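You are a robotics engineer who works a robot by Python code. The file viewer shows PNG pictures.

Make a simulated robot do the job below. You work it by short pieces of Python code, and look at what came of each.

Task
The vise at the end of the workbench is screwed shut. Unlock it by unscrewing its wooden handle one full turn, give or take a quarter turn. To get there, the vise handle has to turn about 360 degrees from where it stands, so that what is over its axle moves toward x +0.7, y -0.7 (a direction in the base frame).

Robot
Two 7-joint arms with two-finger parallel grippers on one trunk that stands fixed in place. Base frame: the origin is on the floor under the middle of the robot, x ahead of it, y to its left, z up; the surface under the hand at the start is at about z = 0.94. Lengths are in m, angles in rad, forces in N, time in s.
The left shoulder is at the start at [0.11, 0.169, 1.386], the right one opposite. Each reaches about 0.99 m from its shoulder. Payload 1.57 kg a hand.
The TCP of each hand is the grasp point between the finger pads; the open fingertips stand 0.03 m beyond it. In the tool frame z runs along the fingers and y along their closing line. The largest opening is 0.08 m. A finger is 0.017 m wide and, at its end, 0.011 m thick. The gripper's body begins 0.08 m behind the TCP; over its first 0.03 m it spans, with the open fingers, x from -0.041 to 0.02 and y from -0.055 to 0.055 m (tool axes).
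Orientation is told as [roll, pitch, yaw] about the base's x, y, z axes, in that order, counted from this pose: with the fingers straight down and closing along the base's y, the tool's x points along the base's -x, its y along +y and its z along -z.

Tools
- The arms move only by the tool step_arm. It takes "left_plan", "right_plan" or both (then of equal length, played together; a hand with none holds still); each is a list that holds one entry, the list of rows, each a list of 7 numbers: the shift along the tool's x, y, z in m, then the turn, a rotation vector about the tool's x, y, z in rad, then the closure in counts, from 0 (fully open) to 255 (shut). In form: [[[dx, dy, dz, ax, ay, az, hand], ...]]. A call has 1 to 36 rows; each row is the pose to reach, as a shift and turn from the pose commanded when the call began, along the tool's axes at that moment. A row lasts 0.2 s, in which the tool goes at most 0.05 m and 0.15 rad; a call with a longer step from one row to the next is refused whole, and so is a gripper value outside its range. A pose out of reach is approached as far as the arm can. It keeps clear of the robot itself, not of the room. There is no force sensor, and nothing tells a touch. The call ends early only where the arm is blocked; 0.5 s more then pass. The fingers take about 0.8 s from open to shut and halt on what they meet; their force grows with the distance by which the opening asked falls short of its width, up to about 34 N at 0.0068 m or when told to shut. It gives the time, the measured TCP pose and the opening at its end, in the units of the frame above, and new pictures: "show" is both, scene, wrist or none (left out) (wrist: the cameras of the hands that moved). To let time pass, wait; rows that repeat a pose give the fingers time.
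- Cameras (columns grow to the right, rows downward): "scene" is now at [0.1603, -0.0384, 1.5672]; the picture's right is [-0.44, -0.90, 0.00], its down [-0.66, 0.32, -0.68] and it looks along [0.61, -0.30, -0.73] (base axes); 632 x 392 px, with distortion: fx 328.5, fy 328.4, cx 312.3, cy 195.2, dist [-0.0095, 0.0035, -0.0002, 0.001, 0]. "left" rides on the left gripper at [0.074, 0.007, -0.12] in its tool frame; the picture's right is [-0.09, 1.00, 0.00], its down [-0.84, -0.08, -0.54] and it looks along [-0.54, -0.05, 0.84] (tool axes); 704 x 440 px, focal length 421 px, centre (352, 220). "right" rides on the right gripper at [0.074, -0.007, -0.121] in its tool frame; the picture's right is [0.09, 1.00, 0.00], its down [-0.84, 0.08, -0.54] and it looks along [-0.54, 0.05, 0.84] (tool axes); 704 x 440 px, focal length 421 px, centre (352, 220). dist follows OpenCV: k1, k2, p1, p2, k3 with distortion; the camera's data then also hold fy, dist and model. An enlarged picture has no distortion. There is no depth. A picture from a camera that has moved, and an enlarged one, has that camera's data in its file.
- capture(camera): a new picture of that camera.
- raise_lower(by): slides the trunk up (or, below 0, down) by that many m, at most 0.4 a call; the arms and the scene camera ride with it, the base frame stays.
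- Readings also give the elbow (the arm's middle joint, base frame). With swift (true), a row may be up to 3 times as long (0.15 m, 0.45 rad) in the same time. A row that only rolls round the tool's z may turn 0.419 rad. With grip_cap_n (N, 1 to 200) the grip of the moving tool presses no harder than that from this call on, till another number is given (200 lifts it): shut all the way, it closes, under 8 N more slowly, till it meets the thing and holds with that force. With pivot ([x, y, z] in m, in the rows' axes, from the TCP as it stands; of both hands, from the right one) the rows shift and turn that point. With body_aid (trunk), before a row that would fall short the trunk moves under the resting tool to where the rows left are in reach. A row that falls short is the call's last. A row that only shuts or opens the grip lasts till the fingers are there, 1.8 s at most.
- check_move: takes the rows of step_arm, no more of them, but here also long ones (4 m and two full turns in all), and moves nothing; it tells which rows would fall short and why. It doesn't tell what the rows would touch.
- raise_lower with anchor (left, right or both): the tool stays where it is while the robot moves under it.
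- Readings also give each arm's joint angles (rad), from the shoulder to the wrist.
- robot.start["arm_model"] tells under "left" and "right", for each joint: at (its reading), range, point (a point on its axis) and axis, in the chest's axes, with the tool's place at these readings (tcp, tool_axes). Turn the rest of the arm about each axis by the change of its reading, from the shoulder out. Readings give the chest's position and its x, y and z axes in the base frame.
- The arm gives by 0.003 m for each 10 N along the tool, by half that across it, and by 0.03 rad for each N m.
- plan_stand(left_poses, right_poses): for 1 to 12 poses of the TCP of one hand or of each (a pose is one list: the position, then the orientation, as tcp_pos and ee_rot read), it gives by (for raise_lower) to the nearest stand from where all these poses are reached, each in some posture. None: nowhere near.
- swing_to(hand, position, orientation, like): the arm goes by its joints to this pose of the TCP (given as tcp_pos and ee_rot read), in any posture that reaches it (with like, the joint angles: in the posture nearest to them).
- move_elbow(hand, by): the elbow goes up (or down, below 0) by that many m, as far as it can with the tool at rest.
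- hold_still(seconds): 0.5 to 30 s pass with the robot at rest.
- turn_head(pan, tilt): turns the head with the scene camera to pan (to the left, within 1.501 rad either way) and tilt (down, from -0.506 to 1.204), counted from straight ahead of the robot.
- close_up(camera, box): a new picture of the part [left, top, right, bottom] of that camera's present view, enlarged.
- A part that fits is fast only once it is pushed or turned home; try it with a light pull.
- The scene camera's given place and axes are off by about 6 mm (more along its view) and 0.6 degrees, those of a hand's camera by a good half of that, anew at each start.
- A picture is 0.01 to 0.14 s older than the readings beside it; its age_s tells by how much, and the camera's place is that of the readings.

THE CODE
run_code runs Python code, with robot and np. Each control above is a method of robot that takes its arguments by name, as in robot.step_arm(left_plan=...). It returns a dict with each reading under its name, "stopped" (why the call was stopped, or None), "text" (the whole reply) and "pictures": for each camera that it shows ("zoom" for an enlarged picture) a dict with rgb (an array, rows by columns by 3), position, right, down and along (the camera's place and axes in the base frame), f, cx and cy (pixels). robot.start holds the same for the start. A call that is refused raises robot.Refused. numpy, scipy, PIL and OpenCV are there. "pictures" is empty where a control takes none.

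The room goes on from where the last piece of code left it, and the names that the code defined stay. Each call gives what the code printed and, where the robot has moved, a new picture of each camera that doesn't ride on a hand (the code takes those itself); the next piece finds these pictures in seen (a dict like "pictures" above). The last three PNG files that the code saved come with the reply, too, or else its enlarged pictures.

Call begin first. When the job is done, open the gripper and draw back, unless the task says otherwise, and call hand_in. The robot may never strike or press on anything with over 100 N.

Request:
begin()

```text
The code runs in /workdir/runs/start0.
clock: 0.0
left_tcp_pos: [0.7068, 0.0775, 1.0636]
left_ee_rot: [0.0, 0.001, 0.003]
left_grip_width: 0.08
left_joint angles: [0.129, 0.536, -0.19, 0.122, 0.017, -0.696, 0.26]
left_elbow: [0.5205, 0.1266, 1.2786]
right_tcp_pos: [0.5609, -0.4712, 1.0638]
right_ee_rot: [0.0, 0.0, -0.001]
right_grip_width: 0.0798
right_joint angles: [1.515, 0.595, -0.593, 0.077, 0.216, -0.651, -0.253]
right_elbow: [0.3669, -0.4224, 1.2989]
trunk travel left (down, up): [-0.7, 0.19]
chest position: [0.0043, -0.0009, 1.3]
chest axes: [[1.0, 0.0004, -0.0032], [-0.0004, 1.0, 0.0011], [0.0032, -0.0011, 1.0]]
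head pan, tilt: [-0.454, 0.819]
at 0 s; pictures: scene
```

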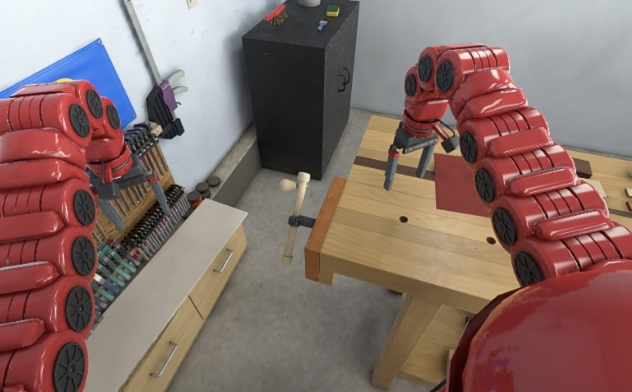

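```python
print(robot.start.keys())
for k,v in robot.start.items():
    if k not in ('pictures',): print(k, v)
p=robot.start['pictures']
for k in p: print(k,{a:b for a,b in p[k].items() if a!='rgb'})
r=robot.close_up(camera='scene',box=[250,150,380,290])
print(r['text'])
print({a:b for a,b in r['pictures']['zoom'].items() if a!='rgb'})
```

```text
dict_keys(['stopped', 'text', 'clock', 'left_tcp_pos', 'left_ee_rot', 'left_grip_width', 'left_joint angles', 'left_elbow', 'right_tcp_pos', 'right_ee_rot', 'right_grip_width', 'right_joint angles', 'right_elbow', 'trunk travel left (down, up)', 'chest position', 'chest axes', 'head pan, tilt', 'pictures', 'arm_model'])
stopped None
text clock: 0.0
left_tcp_pos: [0.7068, 0.0775, 1.0636]
left_ee_rot: [0.0, 0.001, 0.003]
left_grip_width: 0.08
left_joint angles: [0.129, 0.536, -0.19, 0.122, 0.017, -0.696, 0.26]
left_elbow: [0.5205, 0.1266, 1.2786]
right_tcp_pos: [0.5609, -0.4712, 1.0638]
right_ee_rot: [0.0, 0.0, -0.001]
right_grip_width: 0.0798
right_joint angles: [1.515, 0.595, -0.593, 0.077, 0.216, -0.651, -0.253]
right_elbow: [0.3669, -0.4224, 1.2989]
trunk travel left (down, up): [-0.7, 0.19]
chest position: [0.0043, -0.0009, 1.3]
chest axes: [[1.0, 0.0004, -0.0032], [-0.0004, 1.0, 0.0011], [0.0032, -0.0011, 1.0]]
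head pan, tilt: [-0.454, 0.819]
clock 0.0
left_tcp_pos [0.7068, 0.0775, 1.0636]
left_ee_rot [0.0, 0.001, 0.003]
left_grip_width 0.08
left_joint angles [0.129, 0.536, -0.19, 0.122, 0.017, -0.696, 0.26]
left_elbow [0.5205, 0.1266, 1.2786]
right_tcp_pos [0.5609, -0.4712, 1.0638]
right_ee_rot [0.0, 0.0, -0.001]
right_grip_width 0.0798
right_joint angles [1.515, 0.595, -0.593, 0.077, 0.216, -0.651, -0.253]
right_elbow [0.3669, -0.4224, 1.2989]
trunk travel left (down, up) [-0.7, 0.19]
chest position [0.0043, -0.0009, 1.3]
chest axes [[1.0, 0.0004, -0.0032], [-0.0004, 1.0, 0.0011], [0.0032, -0.0011, 1.0]]
head pan, tilt [-0.454, 0.819]
arm_model {'left': {'at': [0.1295, 0.53669, -0.18954, 0.12147, 0.01693, -0.69708, 0.2597], 'range': [[-2.46091, 2.46091], [-0.41888, 0.64577], [-0.62832, 0.62832], [-0.29671, 0.64577], [-2.86234, 2.86234], [-0.68068, 0.68068], [-3.00197, 3.00197]], 'point': [[0.1056, 0.1709, 0.0857], [0.1855, 0.1811, -0.076], [0.2999, 0.1851, -0.0712], [0.5155, 0.1295, -0.021], [0.5637, 0.1168, 0.0079], [0.7001, 0.0808, -0.0184], [0.7004, 0.0807, -0.0784]], 'axis': [[-0.0032, 0.0011, 1.0], [0.3876, -2.9749, 0.0045], [-0.0838, -0.0079, 1.9982], [-0.9862, -3.8761, -0.0566], [-0.8364, 0.2201, -0.5019], [-0.7645, -2.901, 0.0017], [-0.0053, 0.002, 1.0]], 'slides': [False, False, False, False, False, False, False], 'tcp': [0.7013, 0.0804, -0.2334], 'tool_axes': [[-1.0, -0.0021, -0.0053], [-0.0021, 1.0, -0.002], [0.0053, -0.002, -1.0]]}, 'right': {'at': [1.51582, 0.59568, -0.59428, 0.07732, 0.21677, -0.65031, -0.25377], 'range': [[-2.46091, 2.46091], [-0.41888, 0.64577], [-0.62832, 0.62832], [-0.29671, 0.64577], [-2.86234, 2.86234], [-0.68068, 0.68068], [-3.00197, 3.00197]], 'point': [[0.1056, -0.1678, 0.0861], [0.1108, -0.2537, -0.0678], [0.1486, -0.3545, -0.045], [0.3638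, -0.4201, 0.0], [0.4155, -0.4335, 0.0217], [0.5522, -0.4689, -0.0185], [0.5525, -0.469, -0.0785]], 'axis': [[0.0032, -0.0011, -1.0], [-2.9954, -0.165, -0.0093], [0.0298, -0.4308, -1.9528], [-1.2931, -3.7005, 0.7965], [0.8968, -0.2323, 0.3766], [-0.7522, -2.9042, -0.0002], [0.0057, -0.0014, -1.0]], 'slides': [False, False, False, False, False, False, False], 'tcp': [0.5534, -0.4692, -0.2335], 'tool_axes': [[-1.0, -0.0003, -0.0057], [-0.0003, 1.0, -0.0014], [0.0057, -0.0014, -1.0]]}}
scene {'position': array([ 0.1603, -0.0384,  1.5672]), 'right': array([-4.386e-01, -8.987e-01,  4.000e-04]), 'down': array([-0.6586,  0.3211, -0.6806]), 'along': array([ 0.6115, -0.2987, -0.7327]), 'f': 328.5, 'cx': 312.3, 'cy': 195.2, 'fy': 328.4, 'dist': array([-0.0095,  0.0035, -0.0002,  0.001 ,  0.    ]), 'model': 'radial', 'age_s': 0.046}
right {'position': array([ 0.4855, -0.4793,  1.1833]), 'right': array([-9.350e-02,  9.956e-01,  9.000e-04]), 'down': array([0.8368, 0.078 , 0.5419]), 'along': array([ 0.5395,  0.0514, -0.8404]), 'f': 421.2, 'cx': 352.0, 'cy': 220.0, 'age_s': 0.045}
left {'position': array([0.6343, 0.0843, 1.1826]), 'right': array([8.99e-02, 9.96e-01, 3.00e-04]), 'down': array([ 0.8374, -0.0758,  0.5413]), 'along': array([ 0.5391, -0.0484, -0.8408]), 'f': 421.2, 'cx': 352.0, 'cy': 220.0, 'age_s': 0.027}
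2.78 times; it has an f, cx and cy of its own
{'position': array([ 0.1603, -0.0384,  1.5672]), 'right': array([-4.386e-01, -8.987e-01,  4.000e-04]), 'down': array([-0.6586,  0.3211, -0.6806]), 'along': array([ 0.6115, -0.2987, -0.7327]), 'f': 912.6, 'cx': 308.6, 'cy': 125.5, 'age_s': 0.046}
at 0 s; pictures: 002_zoom.png
```

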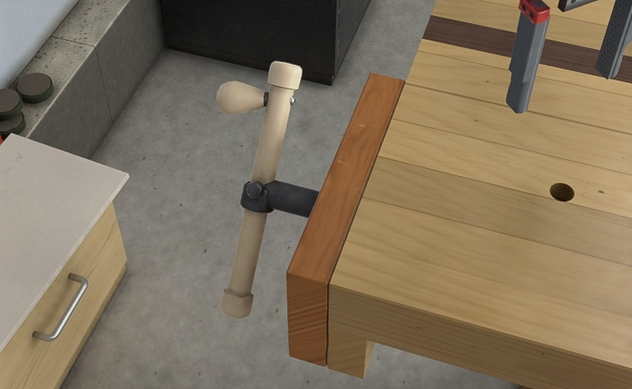

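```python
from PIL import Image
import cv2
def save(p,name): Image.fromarray(p['rgb']).save(name)
r=robot.close_up(camera='scene',box=[245,160,355,275])
Z0=r['pictures']['zoom']
save(Z0,'z0.png')
save(robot.start['pictures']['left'],'l0.png')
save(robot.start['pictures']['right'],'r0.png')
print({a:b for a,b in Z0.items() if a!='rgb'})
```

```text
{'position': array([ 0.1603, -0.0384,  1.5672]), 'right': array([-4.386e-01, -8.987e-01,  4.000e-04]), 'down': array([-0.6586,  0.3211, -0.6806]), 'along': array([ 0.6115, -0.2987, -0.7327]), 'f': 1110.3, 'cx': 357.8, 'cy': 119.0, 'age_s': 0.046}
at 0 s; pictures: z0.png, l0.png, r0.png
```

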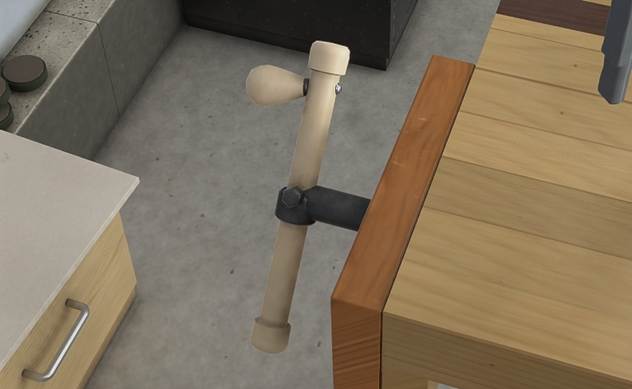

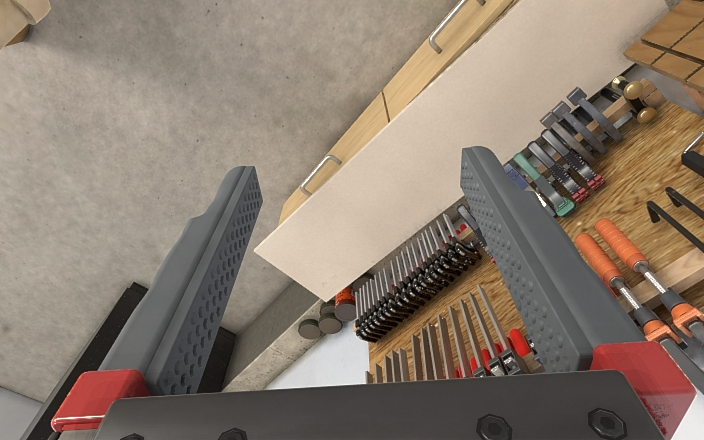

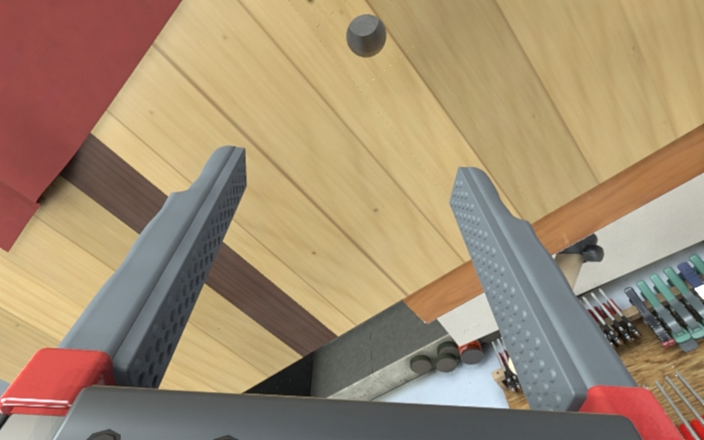

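```python
def ray(p,u,v):
    if 'dist' in p and p.get('dist') is not None:
        K=np.array([[p['f'],0,p['cx']],[0,p.get('fy',p['f']),p['cy']],[0,0,1]])
        x,y=cv2.undistortPoints(np.array([[[u,v]]],float),K,np.array(p['dist']))[0,0]
    else:
        x,y=(u-p['cx'])/p['f'],(v-p['cy'])/p['f']
    d=np.array(p['along'])+x*np.array(p['right'])+y*np.array(p['down'])
    return np.array(p['position']),d/np.linalg.norm(d)
def onz(p,u,v,z):
    o,d=ray(p,u,v); return o+d*(z-o[2])/d[2]
def proj(p,X):
    d=np.array(X)-p['position']; z=d@p['along']
    return np.array([p['cx']+p['f']*(d@p['right'])/z, p['cy']+p['f']*(d@p['down'])/z])
np.set_printoptions(precision=4,suppress=True)
for n,(u,v) in dict(jawfar_out=(431,56),jawfar_in=(475,64),jawnear_out=(332,299),jawnear_in=(383,312),bench=(632,372)).items():
    print(n,onz(Z0,u,v,0.94))
for z in (0.94,0.9,0.87,0.84,0.8):
    print(z,'hub',onz(Z0,296,205,z),'axle',onz(Z0,365,214,z))
for z in (1.0,0.97,0.94,0.9):
    print(z,'knob',onz(Z0,270,85,z),'root',onz(Z0,322,88,z))
R0=robot.start['pictures']['right']
for (u,v) in [(404,299),(425,323),(703,125),(703,172)]: print(onz(R0,u,v,0.94))
```

```text
jawfar_out [ 0.7205 -0.3783  0.94  ]
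jawfar_in [ 0.6968 -0.4058  0.94  ]
jawnear_out [ 0.5434 -0.2064  0.94  ]
jawnear_in [ 0.5193 -0.2324  0.94  ]
bench [ 0.4098 -0.3546  0.94  ]
0.94 hub [ 0.6274 -0.2171  0.94  ] axle [ 0.5983 -0.2581  0.94  ]
0.9 hub [ 0.6571 -0.2285  0.9   ] axle [ 0.6262 -0.2721  0.9   ]
0.87 hub [ 0.6795 -0.2371  0.87  ] axle [ 0.6472 -0.2826  0.87  ]
0.84 hub [ 0.7018 -0.2456  0.84  ] axle [ 0.6681 -0.2931  0.84  ]
0.8 hub [ 0.7316 -0.257   0.8   ] axle [ 0.696  -0.3071  0.8   ]
1.0 knob [ 0.6912 -0.2276  1.    ] root [ 0.6721 -0.2599  1.    ]
0.97 knob [ 0.7193 -0.2376  0.97  ] root [ 0.6992 -0.2716  0.97  ]
0.94 knob [ 0.7474 -0.2476  0.94  ] root [ 0.7263 -0.2833  0.94  ]
0.9 knob [ 0.7848 -0.261   0.9   ] root [ 0.7624 -0.2989  0.9   ]
[ 0.7111 -0.4171  0.94  ]
[ 0.7357 -0.3958  0.94  ]
[ 0.5545 -0.2609  0.94  ]
[ 0.5843 -0.2439  0.94  ]
at 0 s; pictures: none, as the robot has not moved
```

```python
from scipy.spatial.transform import Rotation as Rot
RB=np.diag([-1.,1,-1])
def e2R(e): return Rot.from_euler('xyz',e).as_matrix()@RB
def R2e(R): return Rot.from_matrix(R@RB).as_euler('xyz')
def tri(obs):
    A=np.zeros((3,3));b=np.zeros(3)
    rs=[ray(p,u,v) for p,u,v in obs]
    for o,d in rs:
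        M=np.eye(3)-np.outer(d,d);A+=M;b+=M@o
    X=np.linalg.solve(A,b)
    return X,[float(np.linalg.norm(np.cross(X-o,d))) for o,d in rs]
S0=robot.start['pictures']['scene'];L0=robot.start['pictures']['left']
print('cab corner',tri([(Z0,139,179),(L0,254,250)]))
Xc=tri([(Z0,139,179),(L0,254,250)])[0]
for uv in [(205,198),(90,392),(90,335)]: print(onz(S0,*uv,Xc[2]))
print('jaw far in',tri([(Z0,475,64),(R0,404,299)]))
print('jaw far out',tri([(Z0,431,56),(R0,425,323)]))
a=np.array([1,1,0])/2**.5; t=np.array([1,-1,0])/2**.5; up=np.array([0,0,1.])
C=np.array([0.717,-0.207,0.86])
def toolR(beta,gam,flip=False):
    # beta: angle out of the bar's plane; gam: in-plane elevation (0: pointing along t, 90: pointing down)
    b,g=np.radians(beta),np.radians(gam)
    w=np.cos(g)*t-np.sin(g)*up
    z=np.cos(b)*w-np.sin(b)*a
    x=np.cos(b)*a+np.sin(b)*w
    if flip: x=-x
    y=np.cross(z,x)
    return np.stack([x,y,z],1)
for hand in ('left','right'):
  for beta in (30,45,60,75,90):
    for gam in (0,30,60,90):
        R=toolR(beta,gam)
        poses=[list(C+0.1*(np.cos(q)*up+np.sin(q)*t))+list(R2e(R)) for q in np.radians(np.arange(0,360,45))]
        try:
            r=robot.plan_stand(**{hand+'_poses':poses})
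            print(hand,beta,gam,r['text'][:150].replace('\n',' | '))
        except Exception as e: print(hand,beta,gam,'ref',str(e)[:200])
```

```text
cab corner (array([ 1.2329, -0.2105,  0.3355]), [0.010405978630048742, 0.010405978630048876])
[ 1.4099 -0.0414  0.3355]
[0.7129 0.5091 0.3355]
[0.9155 0.5043 0.3355]
jaw far in (array([ 0.7136, -0.4149,  0.929 ]), [0.005657349366944272, 0.005657349366944455])
jaw far out (array([ 0.7443, -0.3907,  0.9229]), [0.006355870297449712, 0.006355870297449751])
left 30 0 by: None
left 30 30 by: None
left 30 60 by: None
left 30 90 by: None
left 45 0 by: None
left 45 30 by: None
left 45 60 by: None
left 45 90 by: None
left 60 0 by: None
left 60 30 by: None
left 60 60 by: None
left 60 90 by: None
left 75 0 by: None
left 75 30 by: None
left 75 60 by: None
left 75 90 by: None
left 90 0 by: None
left 90 30 by: None
left 90 60 by: None
solution.py:74: UserWarning: Gimbal lock detected. Setting third angle to zero since it is not possible to uniquely determine all angles.
left 90 90 by: None
right 30 0 by: None
right 30 30 by: None
right 30 60 by: None
right 30 90 by: None
right 45 0 by: None
right 45 30 by: None
right 45 60 by: None
right 45 90 by: None
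right 60 0 by: None
right 60 30 by: None
right 60 60 by: None
right 60 90 by: None
right 75 0 by: None
right 75 30 by: None
right 75 60 by: None
right 75 90 by: None
right 90 0 by: None
right 90 30 by: None
right 90 60 by: None
right 90 90 by: None
at 0 s; pictures: scene
```

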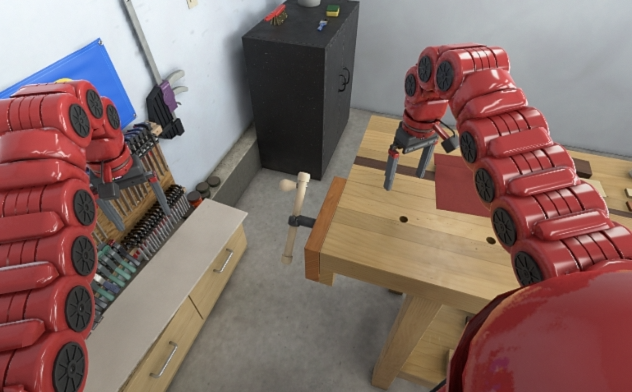

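```python
from scipy.optimize import least_squares
AM=robot.start['arm_model']
def fk(hand,q,chest=None,pts=False):
    m=AM[hand]
    R=np.eye(3);p=np.zeros(3);P=[]
    for i in range(7):
        ax=np.array(m['axis'][i]);pt=np.array(m['point'][i])
        P.append(R@pt+p)
        v=ax*(q[i]-m['at'][i]);th=np.linalg.norm(v)
        if th<1e-12: continue
        k=v/th;K=np.array([[0,-k[2],k[1]],[k[2],0,-k[0]],[-k[1],k[0],0]])
        Ri=np.eye(3)+np.sin(th)*K+(1-np.cos(th))*K@K
        p=R@(pt-Ri@pt)+p;R=R@Ri
    X=R@np.array(m['tcp'])+p;RT=R@np.array(m['tool_axes']).T
    CA=np.array(robot.start['chest axes']).T
    cp=np.array(robot.start['chest position']) if chest is None else np.array(chest)
    if pts: return np.array([CA@x+cp for x in P+[X]])
    return CA@X+cp,CA@RT
for h in ('left','right'):
    X,R=fk(h,robot.start[h+'_joint angles']);print(X,R2e(R));print(fk(h,robot.start[h+'_joint angles'],pts=True))
def ik(hand,X,R,q0,dz=0,reg=1e-3):
    rg=np.array(AM[hand]['range']);ch=np.array(robot.start['chest position'])+[0,0,dz]
    q0=np.clip(q0,rg[:,0]+1e-4,rg[:,1]-1e-4)
    def f(q):
        x,r=fk(hand,q,ch)
        return np.r_[x-X,0.2*Rot.from_matrix(r@R.T).as_rotvec(),reg*(q-q0)]
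    s=least_squares(f,q0,bounds=(rg[:,0],rg[:,1]),max_nfev=60)
    return s.x,np.linalg.norm(s.fun[:6])
# max reach of wrist pitch point
rng=np.random.default_rng(0)
for hand in ('left','right'):
    rg=np.array(AM[hand]['range'])
    best=0;bt=0
    for i in range(3000):
        q=rng.uniform(rg[:,0],rg[:,1]);P=fk(hand,q,pts=True)
        d=np.linalg.norm((P[5]-P[0])[:2])
        if d>best:best=d;qb=q;Pb=P
    print(hand,best,qb,Pb)
```

```text
[0.7055 0.079  1.0638] [-0.0025 -0.0052  0.0013]
[[0.1101 0.1699 1.3856]
 [0.1895 0.1803 1.2236]
 [0.3039 0.1843 1.2278]
 [0.5197 0.1284 1.2768]
 [0.568  0.1157 1.3056]
 [0.7043 0.0795 1.2788]
 [0.7046 0.0794 1.2188]
 [0.7055 0.079  1.0638]]
[ 0.5564 -0.47    1.0637] [ 0.002   0.0004 -0.0023]
[[ 0.1102 -0.1688  1.3856]
 [ 0.1151 -0.2545  1.2316]
 [ 0.1531 -0.3553  1.2539]
 [ 0.3683 -0.4213  1.2981]
 [ 0.4201 -0.4349  1.3196]
 [ 0.5565 -0.4704  1.2787]
 [ 0.5565 -0.4703  1.2187]
 [ 0.5564 -0.47    1.0637]]
left 0.6090299237552013 [-2.4119  0.4682 -0.0206  0.1255  0.0289 -0.1482  1.3524] [[ 0.1101  0.1699  1.3856]
 [ 0.0505  0.1165  1.2236]
 [-0.0405  0.0496  1.2047]
 [-0.2166 -0.0956  1.2083]
 [-0.2585 -0.1303  1.2273]
 [-0.3635 -0.2129  1.1749]
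 [-0.41   -0.2503  1.1685]
 [-0.5302 -0.3468  1.1518]]
right 0.6120725688892762 [ 0.0579  0.4596 -0.1022 -0.0311 -2.6588  0.3531  1.878 ] [[ 0.1102 -0.1688  1.3856]
 [ 0.196  -0.1737  1.2316]
 [ 0.3009 -0.1474  1.2115]
 [ 0.5273 -0.1142  1.195 ]
 [ 0.5815 -0.1057  1.1773]
 [ 0.7211 -0.1295  1.2162]
 [ 0.7309 -0.1015  1.1641]
 [ 0.7562 -0.0291  1.0294]]
at 0 s; pictures: none, as the robot has not moved
```

```python
r=robot.close_up(camera='scene',box=[365,90,485,200]);G1=r['pictures']['zoom'];save(G1,'g1.png')
r=robot.close_up(camera='scene',box=[70,120,190,240]);G2=r['pictures']['zoom'];save(G2,'g2.png')
r=robot.close_up(camera='scene',box=[270,165,335,230]);Z1=r['pictures']['zoom'];save(Z1,'z1.png')
```

```text
at 0 s; pictures: g1.png, g2.png, z1.png
```

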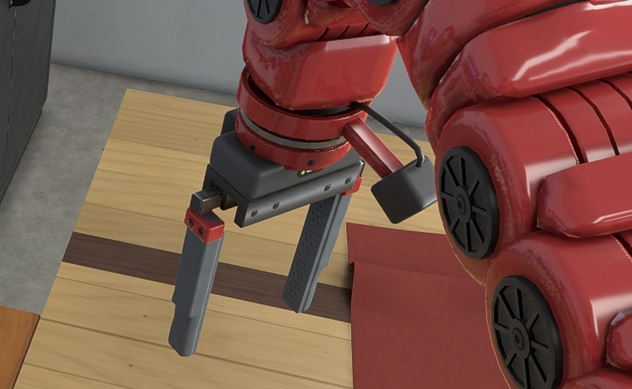

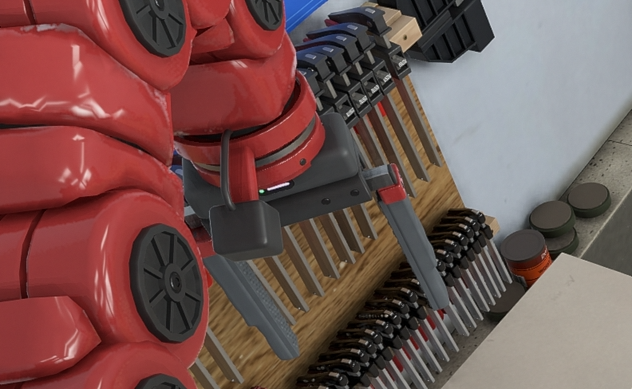

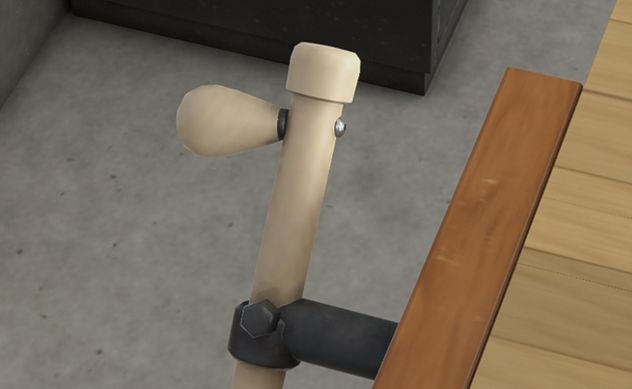

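```python
ST=dict(robot.start)
CMD={h:(np.array(ST[h+'_tcp_pos']),e2R(ST[h+'_ee_rot'])) for h in ('left','right')}
GR={'left':0,'right':0}
def upd(r):
    for k,v in r.items():
        if k!='pictures': ST[k]=v
def meas(h): return np.array(ST[h+'_tcp_pos']),e2R(ST[h+'_ee_rot'])
def rows_for(h,poses,grip=None):
    X0,R0_=CMD[h]
    g=GR[h] if grip is None else grip
    return [[*map(float,R0_.T@(X-X0)),*map(float,Rot.from_matrix(R0_.T@R).as_rotvec()),int(g)] for X,R in poses]
def interp(X0,R0_,X1,R1,ds=0.025,da=0.1):
    rv=Rot.from_matrix(R0_.T@R1).as_rotvec()
    n=int(max(1,np.ceil(np.linalg.norm(X1-X0)/ds),np.ceil(np.linalg.norm(rv)/da)))
    return [(X0+(X1-X0)*i/n,R0_@Rot.from_rotvec(rv*i/n).as_matrix()) for i in range(1,n+1)]
def play(h,poses,grip=None,show='none',**kw):
    for i in range(0,len(poses),36):
        ch=poses[i:i+36]
        r=robot.step_arm(**{h+'_plan':[rows_for(h,ch,grip)]},show=show,**kw)
        upd(r)
        if grip is not None: GR[h]=grip
        if r['stopped']:
            print('STOPPED',r['text']);CMD[h]=meas(h);return r
        CMD[h]=ch[-1]
    X,R=meas(h)
    print(h,'at',X,'err',X-CMD[h][0],'rot err',Rot.from_matrix(R@CMD[h][1].T).as_rotvec(),'w',ST[h+'_grip_width'],'q',ST[h+'_joint angles'])
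    return r
def goto(h,X,R,ds=0.025,da=0.1,**kw): return play(h,interp(*CMD[h],np.array(X,float),R,ds,da),**kw)
def chk(h,poses):
    r=robot.check_move(**{h+'_plan':[rows_for(h,poses)]});print(r['text']);return r
def cap(c,name=None):
    r=robot.capture(camera=c);p=r['pictures'][c]
    if name: save(p,name)
    return p
def azR(az,el):
    # tool pointing at azimuth az, el below horizontal, camera underneath (as at the start)
    return Rot.from_euler('z',az,degrees=True).as_matrix()@Rot.from_euler('y',-(90-el),degrees=True).as_matrix()@RB
Rv=azR(-85,80)
print(Rv)
chk('left',interp(*CMD['left'],np.array([0.70,0.0,1.04]),Rv))
```

```text
[[-0.0858  0.9962  0.0151]
 [ 0.9811  0.0872 -0.173 ]
 [-0.1736  0.     -0.9848]]
every row is in reach
at 0 s; pictures: scene
```

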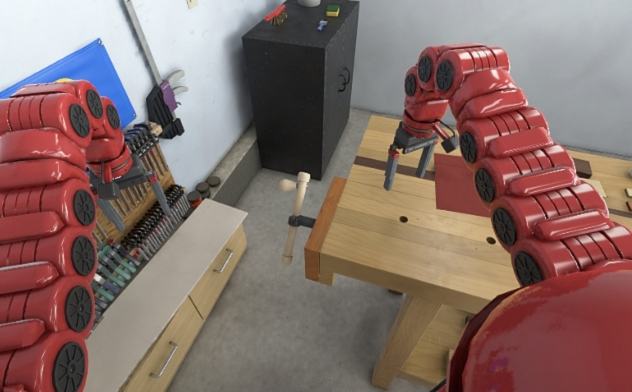

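```python
r=goto('left',[0.70,0.0,1.04],Rv)
L1=cap('left','l1.png')
print(proj(L1,[0.685,-0.24,0.86]))
```

```text
left at [0.7002 0.0016 1.0404] err [0.0002 0.0016 0.0004] rot err [-0.0033 -0.0023  0.0009] w 0.08 q [0.271, 0.517, -0.314, 0.089, 0.15, -0.607, -1.082]
[334.6527 269.5436]
at 5 s; pictures: scene, l1.png
```

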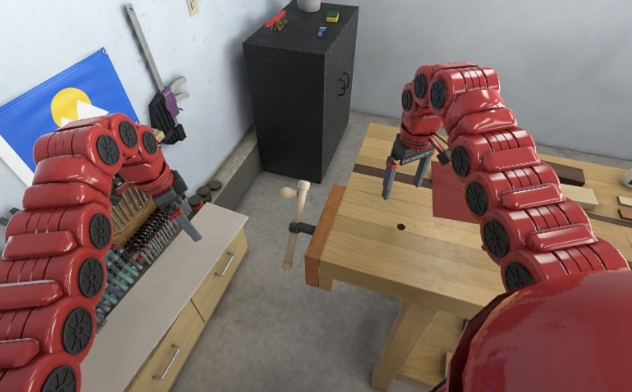

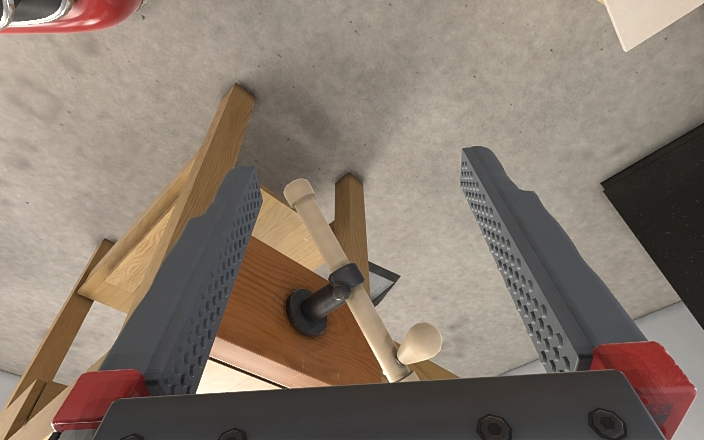

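```python
print(ST['text'])
r=goto('left',[0.74,-0.06,1.0],azR(-75,62))
L2=cap('left','l2.png')
r=robot.close_up(camera='left',box=[230,70,510,330]);L2z=r['pictures']['zoom'];save(L2z,'l2z.png')
print(ST['text'])
```

```text
clock: 4.5
left_tcp_pos: [0.7002, 0.0016, 1.0404]
left_ee_rot: [0.002, -0.178, -1.483]
left_grip_width: 0.08
left_joint angles: [0.271, 0.517, -0.314, 0.089, 0.15, -0.607, -1.082]
left_elbow: [0.5096, 0.1229, 1.2759]
right_tcp_pos: [0.5605, -0.4715, 1.0638]
right_ee_rot: [0.002, 0.002, -0.001]
right_grip_width: 0.0798
right_joint angles: [1.524, 0.552, -0.611, 0.086, 0.087, -0.646, -0.272]
right_elbow: [0.3698, -0.4175, 1.3023]
left joints allow a turn about the tool's z of: [1.92, -4.189]
trunk travel left (down, up): [-0.7, 0.19]
chest position: [0.0032, -0.001, 1.3313]
chest axes: [[1.0, 0.0, -0.0031], [0.0, 1.0, 0.001], [0.0031, -0.001, 1.0]]
head pan, tilt: [-0.454, 0.819]
left at [ 0.7415 -0.0591  1.0008] err [0.0015 0.0009 0.0008] rot err [ 0.0033  0.0018 -0.0055] w 0.08 q [0.091, 0.504, -0.173, 0.035, 0.407, -0.471, -1.077]
clock: 6.8
left_tcp_pos: [0.7415, -0.0591, 1.0008]
left_ee_rot: [-0.001, -0.485, -1.314]
left_grip_width: 0.08
left_joint angles: [0.091, 0.504, -0.173, 0.035, 0.407, -0.471, -1.077]
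left_elbow: [0.5228, 0.1196, 1.2427]
right_tcp_pos: [0.5605, -0.4717, 1.0638]
right_ee_rot: [0.002, 0.002, -0.001]
right_grip_width: 0.0798
right_joint angles: [1.524, 0.552, -0.611, 0.086, 0.087, -0.648, -0.272]
right_elbow: [0.3698, -0.4175, 1.3023]
left joints allow a turn about the tool's z of: [1.92, -4.189]
trunk travel left (down, up): [-0.73, 0.16]
chest position: [0.0034, -0.0012, 1.3312]
chest axes: [[1.0, -0.0001, -0.0032], [0.0001, 1.0, 0.0012], [0.0032, -0.0012, 1.0]]
head pan, tilt: [-0.454, 0.819]
at 7 s; pictures: scene, l2.png, l2z.png
```

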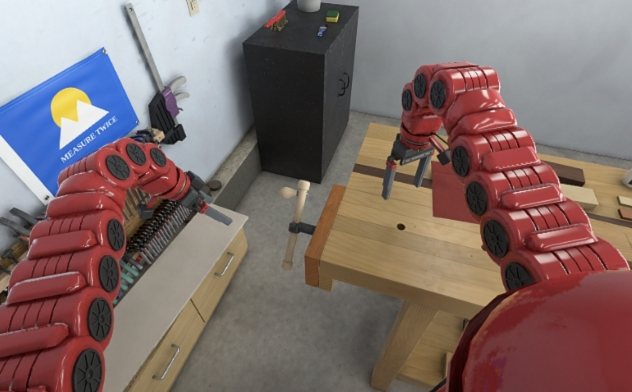

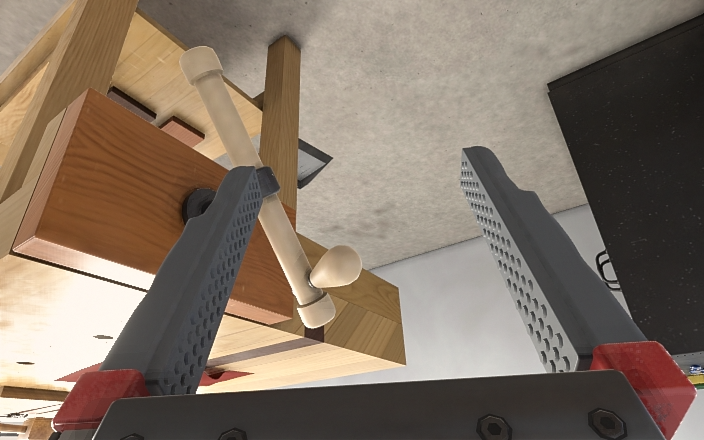

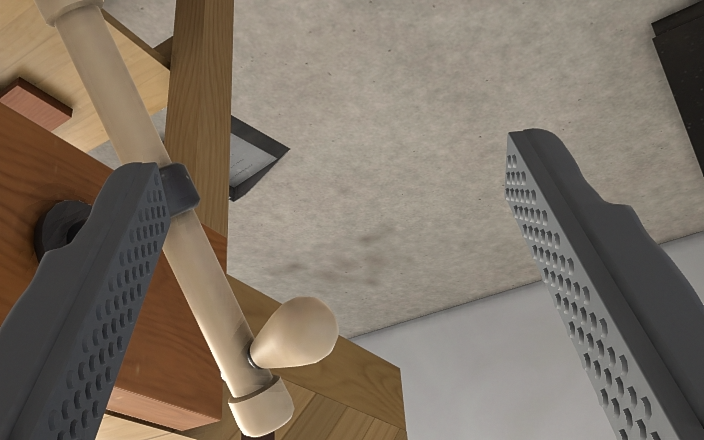

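```python
r=goto('left',[0.72,-0.07,1.0],azR(-88,62))
L3=cap('left')
r=robot.close_up(camera='left',box=[200,40,520,360]);L3z=r['pictures']['zoom'];save(L3z,'l3z.png')
r=goto('left',[0.56,-0.08,1.02],azR(-48,62))
L4=cap('left','l4.png')
r=robot.close_up(camera='left',box=[200,40,520,360]);L4z=r['pictures']['zoom'];save(L4z,'l4z.png')
```

```text
left at [ 0.7205 -0.0682  0.9998] err [ 0.0005  0.0018 -0.0002] rot err [-0.0002 -0.0027  0.0003] w 0.08 q [-0.035, 0.513, -0.087, 0.024, 0.468, -0.503, -1.328]
left at [ 0.5576 -0.0784  1.0205] err [-0.0024  0.0016  0.0005] rot err [-0.002   0.0018 -0.0037] w 0.08 q [-0.637, 0.202, 0.623, 0.494, 1.412, -0.592, 0.237]
at 12 s; pictures: scene, l3z.png, l4.png, l4z.png
```

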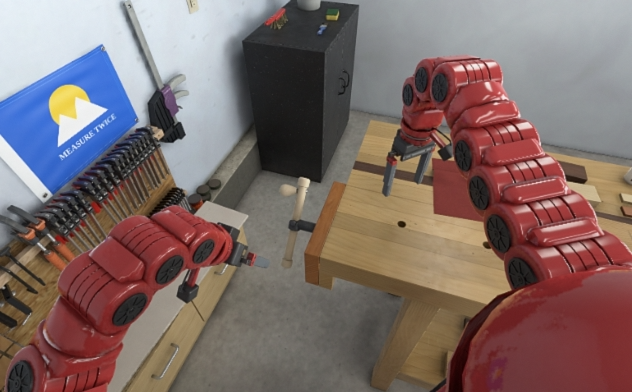

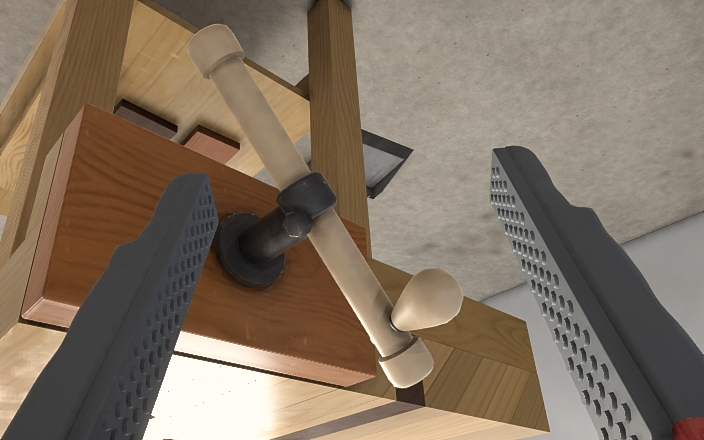

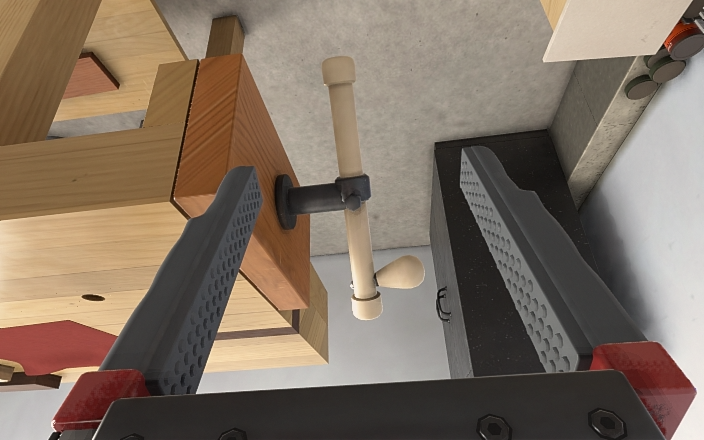

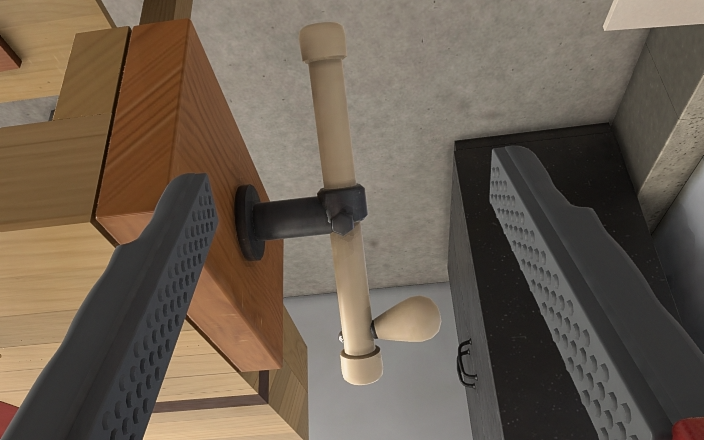

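```python
pts={
'knob':[(L3z,436,295),(L4z,418,318),(L2z,305,330),(L1,423,340),(Z1,212,120)],
'knobroot':[(L3z,399,321),(L4z,375,330),(Z1,282,124)],
'hub':[(L3z,307,197),(L4z,343,207),(L1,346,278),(Z1,266,338)],
'bolt':[(L3z,298,225),(L4z,343,222),(L1,342,293),(Z1,259,319)],
'captop':[(L3z,406,362),(L4z,362,365),(L2z,261,406),(Z1,324,72)],
'capbot':[(L3z,216,51),(L4z,323,43),(L2,201,64),(L1,299,193),(Z0,271,335)],
'flange':[(L3z,251,250),(L4z,252,222),(L1,307,311)],
'jaw_near_top_out':[(L3z,44,297),(L4z,166,210),(L2,36,235),(Z0,332,299)],
'jaw_near_bot_out':[(L3z,86,104),(L4z,190,20),(L2,89,88)],
'jaw_far_top_out':[(L3z,376,376),(L4z,282,369),(L2,293,318),(Z0,431,56)],
}
PT={}
for k,o in pts.items():
    X,e=tri(o);PT[k]=X
    ol=[x for x in o if x[0] is not Z1 and x[0] is not Z0]
    X2,e2=tri(ol)
    print(k,X,np.round(e,4),'| left only',X2,np.round(e2,4),' a,t',round(X2@a,4),round(X2@t,4))
```

```text
knob [ 0.7667 -0.252   0.9338] [0.0026 0.0021 0.004  0.0024 0.0091] | left only [ 0.7696 -0.2571  0.9332] [0.0002 0.0001 0.0015 0.0015]  a,t 0.3624 0.726
knobroot [ 0.744  -0.2759  0.9381] [0.0046 0.003  0.0069] | left only [ 0.7485 -0.2808  0.9386] [0.0002 0.0002]  a,t 0.3307 0.7278
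hub [ 0.6936 -0.2439  0.8656] [0.0032 0.0054 0.0037 0.0118] | left only [ 0.6966 -0.2458  0.8676] [0.0012 0.0019 0.0007]  a,t 0.3188 0.6664
bolt [ 0.6886 -0.2393  0.8864] [0.0041 0.002  0.0052 0.0111] | left only [ 0.6916 -0.2419  0.8878] [0.001  0.0016 0.0012]  a,t 0.318 0.66
captop [ 0.7504 -0.2998  0.9566] [0.0023 0.0027 0.0039 0.008 ] | left only [ 0.7532 -0.3034  0.9574] [0.0012 0.0006 0.0012]  a,t 0.3181 0.7471
capbot [ 0.6441 -0.1979  0.7801] [0.0034 0.0042 0.0032 0.0039 0.0132] | left only [ 0.6466 -0.1975  0.7843] [0.0014 0.0002 0.0021 0.001 ]  a,t 0.3175 0.5969
flange [ 0.6524 -0.2959  0.8721] [0.0011 0.0006 0.0007] | left only [ 0.6524 -0.2959  0.8721] [0.0011 0.0006 0.0007]  a,t 0.2521 0.6705
jaw_near_top_out [ 0.5584 -0.2143  0.9356] [0.0042 0.0044 0.0041 0.0117] | left only [ 0.562  -0.2143  0.9386] [0.0015 0.0004 0.0013]  a,t 0.2459 0.5489
jaw_near_bot_out [ 0.5615 -0.2136  0.806 ] [0.0013 0.0001 0.0013] | left only [ 0.5615 -0.2136  0.806 ] [0.0013 0.0001 0.0013]  a,t 0.246 0.5481
jaw_far_top_out [ 0.7335 -0.3839  0.9388] [0.0025 0.003  0.0046 0.009 ] | left only [ 0.7365 -0.3882  0.9397] [0.0016 0.0006 0.0017]  a,t 0.2463 0.7953
at 12 s; pictures: none, as the robot has not moved
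```

```python
A_K=0.362;T_C=0.671;Z_C=0.871;RAD=0.085;TH0=41.
def knob(th,ak=None):
    q=np.radians(th);return (A_K if ak is None else ak)*a+(T_C+RAD*np.sin(q))*t+(Z_C+RAD*np.cos(q))*up
def benchdist(P):
    # distance of points from the bench+jaw block (a<0.246, t>0.549, z<0.94)
    d=np.stack([np.maximum(P@a-0.246,0),np.maximum(0.549-P@t,0),np.maximum(P[:,2]-0.94,0)],1)
    return np.linalg.norm(d,axis=1)
def armpts(hand,q,chest):
    P=fk(hand,q,chest,pts=True)[1:7]
    return np.concatenate([np.linspace(P[i],P[i+1],6) for i in range(5)])
import time
t0=time.time()
q0=np.array([0.2,0.45,-0.1,0.05,-1.0,-0.4,1.5])
for beta in (12,18):
  for gam in (20,30,40):
    for dz in (-0.1,-0.17,-0.24,-0.3):
        R=toolR(beta,gam);out=[]
        for th in (41,90,135):
            X=knob(th)-0.008*R[:,2]
            best=None
            for s in ([0.2,0.45,-0.1,0.05,-1.0,-0.4,1.5],[0,0.45,-0.1,0.05,1.5,0.4,-1.5],[0.2,0.45,-0.1,0.05,-1.0,-0.4,-1.5]):
                q,e=ik('right',X,R,np.array(s),dz)
                if best is None or e<best[1]-1e-4:best=(q,e)
                if e<2e-4:break
            out.append(round(best[1],4))
            if th==90: qq=best[0]
        print(beta,gam,dz,out,np.round(qq,2))
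print(time.time()-t0)
```

```text
12 20 -0.1 [np.float64(0.0), np.float64(0.0003), np.float64(0.0085)] [0.05 0.37 0.03 0.01 1.7  0.28 0.17]
12 20 -0.17 [np.float64(0.0), np.float64(0.0), np.float64(0.0)] [-0.08  0.35 -0.1   0.21 -1.23 -0.46  2.63]
12 20 -0.24 [np.float64(0.0), np.float64(0.0), np.float64(0.0)] [-0.07  0.38 -0.11  0.25 -1.2  -0.5   2.39]
12 20 -0.3 [np.float64(0.0), np.float64(0.0), np.float64(0.0)] [-0.06  0.42 -0.12  0.26 -1.19 -0.52  2.26]
12 30 -0.1 [np.float64(0.0), np.float64(0.0001), np.float64(0.0033)] [ 0.    0.37 -0.13  0.13 -1.13 -0.45  2.79]
12 30 -0.17 [np.float64(0.0), np.float64(0.0), np.float64(0.0)] [-0.02  0.38 -0.12  0.23 -1.08 -0.51  2.44]
12 30 -0.24 [np.float64(0.0), np.float64(0.0), np.float64(0.0)] [-0.01  0.41 -0.13  0.25 -1.07 -0.55  2.28]
12 30 -0.3 [np.float64(0.0), np.float64(0.0), np.float64(0.0)] [-0.    0.46 -0.14  0.24 -1.07 -0.57  2.2 ]
12 40 -0.1 [np.float64(0.0), np.float64(0.0002), np.float64(0.002)] [ 0.07  0.41 -0.15  0.11 -0.94 -0.47  2.69]
12 40 -0.17 [np.float64(0.0), np.float64(0.0), np.float64(0.0)] [ 0.04  0.41 -0.14  0.21 -0.92 -0.55  2.37]
12 40 -0.24 [np.float64(0.0), np.float64(0.0), np.float64(0.0)] [ 0.05  0.45 -0.14  0.22 -0.92 -0.59  2.25]
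12 40 -0.3 [np.float64(0.0), np.float64(0.0), np.float64(0.0)] [ 0.05  0.51 -0.13  0.19 -0.89 -0.6   2.23]
18 20 -0.1 [np.float64(0.0), np.float64(0.015), np.float64(0.0227)] [0.04 0.38 0.03 0.01 1.71 0.29 0.18]
18 20 -0.17 [np.float64(0.0), np.float64(0.0004), np.float64(0.0026)] [0.03 0.41 0.03 0.   1.79 0.32 0.05]
18 20 -0.24 [np.float64(0.0), np.float64(0.0), np.float64(0.0)] [-0.06  0.42 -0.13  0.16 -1.28 -0.51  2.64]
18 20 -0.3 [np.float64(0.0), np.float64(0.0), np.float64(0.0)] [-0.05  0.45 -0.13  0.18 -1.26 -0.53  2.5 ]
18 30 -0.1 [np.float64(0.0), np.float64(0.0129), np.float64(0.018)] [ 0.05  0.4  -0.17  0.07 -1.2  -0.45  2.97]
18 30 -0.17 [np.float64(0.0), np.float64(0.0012), np.float64(0.0005)] [ 0.04  0.44 -0.17  0.07 -1.15 -0.49  2.84]
18 30 -0.24 [np.float64(0.0), np.float64(0.0), np.float64(0.0)] [-0.01  0.45 -0.14  0.15 -1.11 -0.54  2.54]
18 30 -0.3 [np.float64(0.0), np.float64(0.0), np.float64(0.0)] [ 0.01  0.5  -0.15  0.14 -1.09 -0.56  2.47]
18 40 -0.1 [np.float64(0.0), np.float64(0.015), np.float64(0.0169)] [ 0.07  0.42 -0.16  0.09 -0.99 -0.48  2.75]
18 40 -0.17 [np.float64(0.0), np.float64(0.0063), np.float64(0.0025)] [ 0.07  0.46 -0.16  0.09 -0.95 -0.52  2.65]
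18 40 -0.24 [np.float64(0.0), np.float64(0.0042), np.float64(0.0)] [ 0.07  0.51 -0.16  0.09 -0.92 -0.55  2.55]
18 40 -0.3 [np.float64(0.0039), np.float64(0.0075), np.float64(0.0)] [ 0.08  0.55 -0.17  0.09 -0.89 -0.57  2.46]
21.397814512252808
at 12 s; pictures: none, as the robot has not moved
```

```python
rgR=np.array(AM['right']['range'])
def sim(beta,gf,dz,qs,off=0.008,step=30):
    q=np.array(qs);ch=np.array(robot.start['chest position'])+[0,0,dz]
    for th in np.arange(41,402,step):
        R=toolR(beta,gf(th));X=knob(th)-off*R[:,2]
        q,e=ik('right',X,R,q,dz,reg=3e-3)
        P=fk('right',q,ch,pts=True)
        ap=armpts('right',q,ch)
        print(int(th),round(gf(th)),'e %.4f'%e,np.round(q,2),'clr %.3f'%benchdist(ap).min(),'elb',np.round(P[3],3),'wr',np.round(P[5],3))
sim(15,lambda th:30,-0.22,[0,0.42,-0.13,0.2,-1.1,-0.52,2.4])
print()
sim(15,lambda th:45-15*np.sin(np.radians(th+15)),-0.22,[0,0.42,-0.13,0.2,-1.1,-0.52,2.4])
```

```text
41 30 e 0.0000 [-0.04  0.43 -0.16  0.26 -1.18 -0.59  2.21] clr 0.174 elb [ 0.509 -0.05   0.953] wr [ 0.679 -0.085  1.043]
71 30 e 0.0000 [-0.01  0.43 -0.14  0.22 -1.12 -0.56  2.35] clr 0.155 elb [ 0.513 -0.067  0.947] wr [ 0.696 -0.103  1.006]
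101 30 e 0.0000 [-0.02  0.41 -0.13  0.2  -1.11 -0.53  2.46] clr 0.148 elb [ 0.509 -0.069  0.927] wr [ 0.698 -0.105  0.962]
131 30 e 0.0000 [-0.05  0.37 -0.13  0.22 -1.14 -0.53  2.49] clr 0.155 elb [ 0.495 -0.058  0.892] wr [ 0.685 -0.091  0.923]
161 30 e 0.0000 [-0.1   0.33 -0.14  0.27 -1.2  -0.54  2.45] clr 0.158 elb [ 0.47  -0.035  0.857] wr [ 0.659 -0.065  0.898]
191 30 e 0.0000 [-0.18  0.3  -0.15  0.31 -1.27 -0.57  2.38] clr 0.161 elb [ 0.444 -0.008  0.834] wr [ 0.628 -0.034  0.895]
221 30 e 0.0000 [-0.26  0.3  -0.15  0.35 -1.35 -0.6   2.27] clr 0.173 elb [0.426 0.02  0.83 ] wr [ 0.6   -0.006  0.915]
251 30 e 0.0000 [-0.32  0.31 -0.15  0.38 -1.42 -0.62  2.15] clr 0.184 elb [0.423 0.04  0.843] wr [0.583 0.011 0.951]
281 30 e 0.0000 [-0.33  0.34 -0.15  0.38 -1.45 -0.64  2.04] clr 0.188 elb [0.435 0.048 0.869] wr [0.58  0.013 0.995]
311 30 e 0.0000 [-0.3   0.38 -0.14  0.37 -1.43 -0.65  1.99] clr 0.188 elb [0.456 0.038 0.901] wr [ 0.594 -0.     1.034]
341 30 e 0.0000 [-0.23  0.41 -0.14  0.34 -1.35 -0.64  2.  ] clr 0.187 elb [0.48  0.013 0.929] wr [ 0.62  -0.026  1.059]
371 30 e 0.0000 [-0.14  0.43 -0.13  0.3  -1.25 -0.62  2.08] clr 0.184 elb [ 0.498 -0.019  0.946] wr [ 0.651 -0.057  1.062]
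401 30 e 0.0000 [-0.08  0.44 -0.13  0.26 -1.15 -0.59  2.21] clr 0.175 elb [ 0.51  -0.048  0.952] wr [ 0.679 -0.085  1.043]

41 33 e 0.0000 [-0.02  0.44 -0.17  0.25 -1.15 -0.6   2.2 ] clr 0.169 elb [ 0.512 -0.055  0.962] wr [ 0.682 -0.089  1.051]
71 30 e 0.0000 [-0.01  0.43 -0.15  0.22 -1.12 -0.56  2.35] clr 0.155 elb [ 0.513 -0.067  0.947] wr [ 0.696 -0.103  1.006]
101 32 e 0.0000 [-0.    0.41 -0.14  0.2  -1.09 -0.54  2.45] clr 0.147 elb [ 0.511 -0.072  0.932] wr [ 0.7   -0.107  0.967]
131 37 e 0.0000 [ 0.01  0.39 -0.16  0.22 -1.06 -0.55  2.42] clr 0.147 elb [ 0.504 -0.07   0.912] wr [ 0.694 -0.101  0.944]
161 44 e 0.0000 [ 0.03  0.37 -0.2   0.26 -1.05 -0.6   2.32] clr 0.154 elb [ 0.493 -0.059  0.894] wr [ 0.681 -0.088  0.94 ]
191 52 e 0.0000 [ 0.02  0.36 -0.23  0.3  -1.07 -0.67  2.2 ] clr 0.158 elb [ 0.484 -0.043  0.889] wr [ 0.665 -0.072  0.956]
221 57 e 0.0025 [ 0.53  0.38 -0.63  0.18 -1.19 -0.68  2.53] clr 0.159 elb [ 0.457 -0.083  0.961] wr [ 0.649 -0.056  0.986]
251 60 e 0.0258 [ 0.37  0.34 -0.63  0.28 -1.51 -0.68  2.19] clr 0.154 elb [ 0.432 -0.026  0.94 ] wr [ 0.612 -0.045  1.012]
281 58 e 0.0376 [ 0.31  0.35 -0.63  0.31 -1.6  -0.68  2.08] clr 0.162 elb [ 0.426 -0.009  0.949] wr [ 0.595 -0.038  1.042]
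311 53 e 0.0369 [ 0.34  0.39 -0.63  0.3  -1.59 -0.68  2.08] clr 0.172 elb [ 0.436 -0.019  0.965] wr [ 0.599 -0.042  1.07 ]
341 46 e 0.0231 [ 0.26  0.43 -0.5   0.28 -1.46 -0.68  2.09] clr 0.185 elb [ 0.469 -0.031  0.973] wr [ 0.627 -0.051  1.086]
371 38 e 0.0000 [ 0.23  0.46 -0.4   0.24 -1.28 -0.67  2.21] clr 0.176 elb [ 0.495 -0.057  0.989] wr [ 0.663 -0.07   1.088]
401 33 e 0.0000 [ 0.21  0.45 -0.35  0.22 -1.26 -0.61  2.31] clr 0.160 elb [ 0.504 -0.069  0.973] wr [ 0.682 -0.089  1.051]
at 12 s; pictures: none, as the robot has not moved
```

```python
n=np.array([-0.7645,-2.901,0.0017]);n/=np.linalg.norm(n)
W=np.array([0.7043,0.0795,1.2788]);fw=np.cross(n,up)*-1
print(fw)
for off in (0.035,0.045):
  for uv in [(79,120),(95,103),(113,114)]:
    o,d=ray(S0,*uv);s=((W+off*n-o)@n)/(d@n);X=o+s*d
    print(off,uv,round((X-W)@fw,4),round(X[2]-W[2],4))
r=robot.close_up(camera='scene',box=[380,40,560,200]);save(r['pictures']['zoom'],'g1.png');G3=r['pictures']['zoom']
print(G3['f'],ST['right_joint angles'],ST['chest position'])
P=fk('right',ST['right_joint angles'],ST['chest position'],pts=True)
im=G3['rgb'].copy()
for i,X in enumerate(P):
    u=proj(G3,X);z=(X-G3['position'])@G3['along'];print(i,u,z)
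    cv2.circle(im,tuple(int(v) for v in u),4,(0,255,0),-1);cv2.circle(im,tuple(int(v) for v in u),int(G3['f']*0.045/z),(0,255,255),1)
Image.fromarray(im).save('g1.png')
```

```text
[ 0.967  -0.2548 -0.    ]
0.035 (79, 120) -0.1005 0.054
0.035 (95, 103) -0.042 0.0428
0.035 (113, 114) -0.0074 0.0028
0.045 (79, 120) -0.1187 0.0648
0.045 (95, 103) -0.0629 0.0541
0.045 (113, 114) -0.0298 0.0159
796.6 [1.515, 0.569, -0.602, 0.08, 0.14, -0.646, -0.265] [0.0032, -0.0028, 1.3199]
0 [ 725.4969 1019.6105] 0.1413771494349999
1 [540.1529 907.4725] 0.28274210753393586
2 [642.925  671.7212] 0.32614289064886515
3 [382.222  256.1513] 0.45082480757166904
4 [345.1816 172.4297] 0.47172508136424257
5 [222.8334 119.9402] 0.5970688375656268
6 [202.7851 188.4756] 0.6409099461992178
7 [161.6514 328.5816] 0.7542260777705756
at 12 s; pictures: g1.png
```

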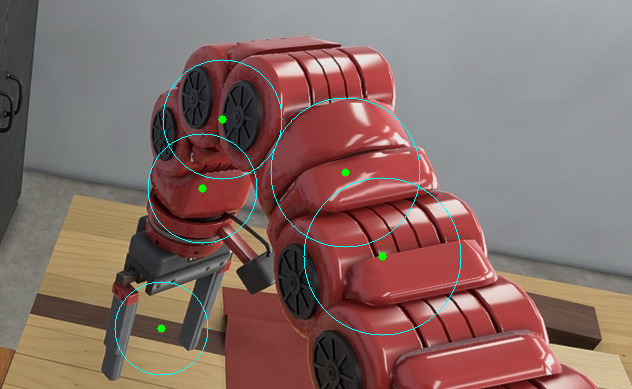

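```python
ps=interp(*CMD['left'],np.array([0.60,0.30,1.12]),azR(-75,60))
chk('left',ps)
r=play('left',ps)
BETA,GAM,OFF=16,25,0.008
RG=toolR(BETA,GAM)
print(RG,R2e(RG))
Xh=knob(41)-OFF*RG[:,2]+np.array([0,0,0.24])
print(Xh)
ps=interp(*CMD['right'],np.array([0.60,-0.40,1.14]),CMD['right'][1])
ps+=interp(*ps[-1],Xh,RG,0.04,0.1)
print(len(ps));chk('right',ps)
print(ST['text'])
```

```text
left hand would fall short: row 11, 12, 13, 14, 15, 16 (row 11: joint 3, 6 at its end (1 is at the shoulder); short by 0.014 m and 0.017 rad; another posture of the arm reaches the last pose; with body_aid the robot looks for a place from which the rows are in reach)
left at [0.5842 0.1687 1.0841] err [-0.0158 -0.1313 -0.0359] rot err [ 0.0086 -0.0015  0.1655] w 0.08 q [-0.133, 0.288, 0.642, 0.396, 1.791, -0.693, -0.672]
[[ 0.8564  0.2988  0.4211]
 [ 0.5031 -0.2988 -0.8109]
 [-0.1165  0.9063 -0.4062]] [ 1.1494 -0.1168 -2.6104]
[ 0.7665 -0.2514  1.1784]
32
right hand would fall short: row 9, 10, 11, 12, 13, 14, 15, 16, 17, 18, 19, 20, 21, 22, 23, 24, 25, 26, 27, 28, 29, 30, 31, 32 (row 9: joint 3, 6 at its end (1 is at the shoulder); short by 0.004 m and 0.035 rad; another posture of the arm reaches the last pose; with body_aid the robot looks for a place from which the rows are in reach)
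clock: 14.4
left_tcp_pos: [0.5842, 0.1687, 1.0841]
left_ee_rot: [0.005, -0.516, -1.146]
left_grip_width: 0.08
left_joint angles: [-0.133, 0.288, 0.642, 0.396, 1.791, -0.693, -0.672]
left_elbow: [0.3745, 0.3376, 1.1985]
left hand out of reach, approached as far as the arm can: row 11 (row 11: joint 3, 6 at its end (1 is at the shoulder); short by 0.013 m and 0.017 rad)
right_tcp_pos: [0.5611, -0.4714, 1.0636]
right_ee_rot: [0.002, 0.002, -0.001]
right_grip_width: 0.0798
right_joint angles: [1.513, 0.583, -0.597, 0.077, 0.18, -0.646, -0.26]
right_elbow: [0.3716, -0.4226, 1.3018]
left joints allow a turn about the tool's z of: [2.269, -3.665]
trunk travel left (down, up): [-0.719, 0.171]
chest position: [0.003, 0.0001, 1.3117]
chest axes: [[1.0, 0.0, -0.0028], [0.0, 1.0, 0.0008], [0.0028, -0.0008, 1.0]]
head pan, tilt: [-0.454, 0.819]
at 14 s; pictures: scene
```

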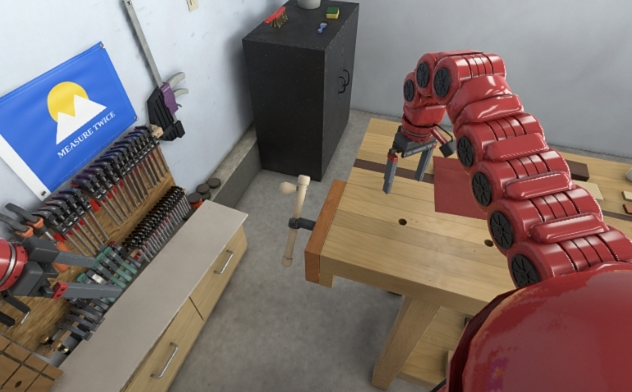

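```python
def play(h,poses,grip=None,show='none',**kw):
    for i in range(0,len(poses),36):
        ch=poses[i:i+36]
        r=robot.step_arm(**{h+'_plan':[rows_for(h,ch,grip)]},show=show,**kw)
        upd(r)
        if grip is not None: GR[h]=grip
        if r['stopped'] or 'out of reach' in r['text']:
            print('STOPPED/SHORT',r['stopped'],r['text']);CMD[h]=meas(h);r['bad']=True;return r
        CMD[h]=ch[-1]
    X,R=meas(h)
    print(h,'at',X,'err',X-CMD[h][0],'rot err',Rot.from_matrix(R@CMD[h][1].T).as_rotvec(),'w',ST[h+'_grip_width'],'q',ST[h+'_joint angles'],'elb',ST[h+'_elbow'],'chest',ST['chest position'][2])
    r['bad']=False
    return r
def swing(h,X,R,like=None):
    kw={} if like is None else dict(like=[float(v) for v in like])
    r=robot.swing_to(hand=h,position=[float(v) for v in X],orientation=[float(v) for v in R2e(R)],**kw);upd(r)
    CMD[h]=(np.array(X,float),R) if not r['stopped'] else meas(h)
    print(r['text']);return r
XL=np.array([0.68,0.25,1.12]);RL=azR(-75,55)
q,e=ik('left',XL,RL,np.array([0.6,0.45,-0.1,0.1,0.6,-0.55,-1.3]));print(q,e)
r=swing('left',XL,RL,q)
L5=cap('left','l5.png')
```

```text
[ 0.7563  0.5881 -0.2045  0.0215  0.7118 -0.609  -1.4754] 3.2893366521615097e-06
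clock: 18.3
left_tcp_pos: [0.6781, 0.2505, 1.1207]
left_ee_rot: [0.001, -0.61, -1.313]
left_grip_width: 0.08
left_joint angles: [0.85, 0.478, -0.276, 0.178, 0.635, -0.698, -1.267]
left_elbow: [0.4552, 0.3679, 1.2643]
right_tcp_pos: [0.5606, -0.4711, 1.0643]
right_ee_rot: [0.002, 0.002, -0.001]
right_grip_width: 0.0798
right_joint angles: [1.52, 0.557, -0.607, 0.084, 0.101, -0.646, -0.271]
right_elbow: [0.3677, -0.4224, 1.3004]
trunk travel left (down, up): [-0.719, 0.171]
chest position: [0.0038, -0.0009, 1.3279]
chest axes: [[1.0, -0.0001, -0.0029], [0.0001, 1.0, 0.0004], [0.0029, -0.0004, 1.0]]
head pan, tilt: [-0.454, 0.819]
at 18 s; pictures: scene, l5.png
```

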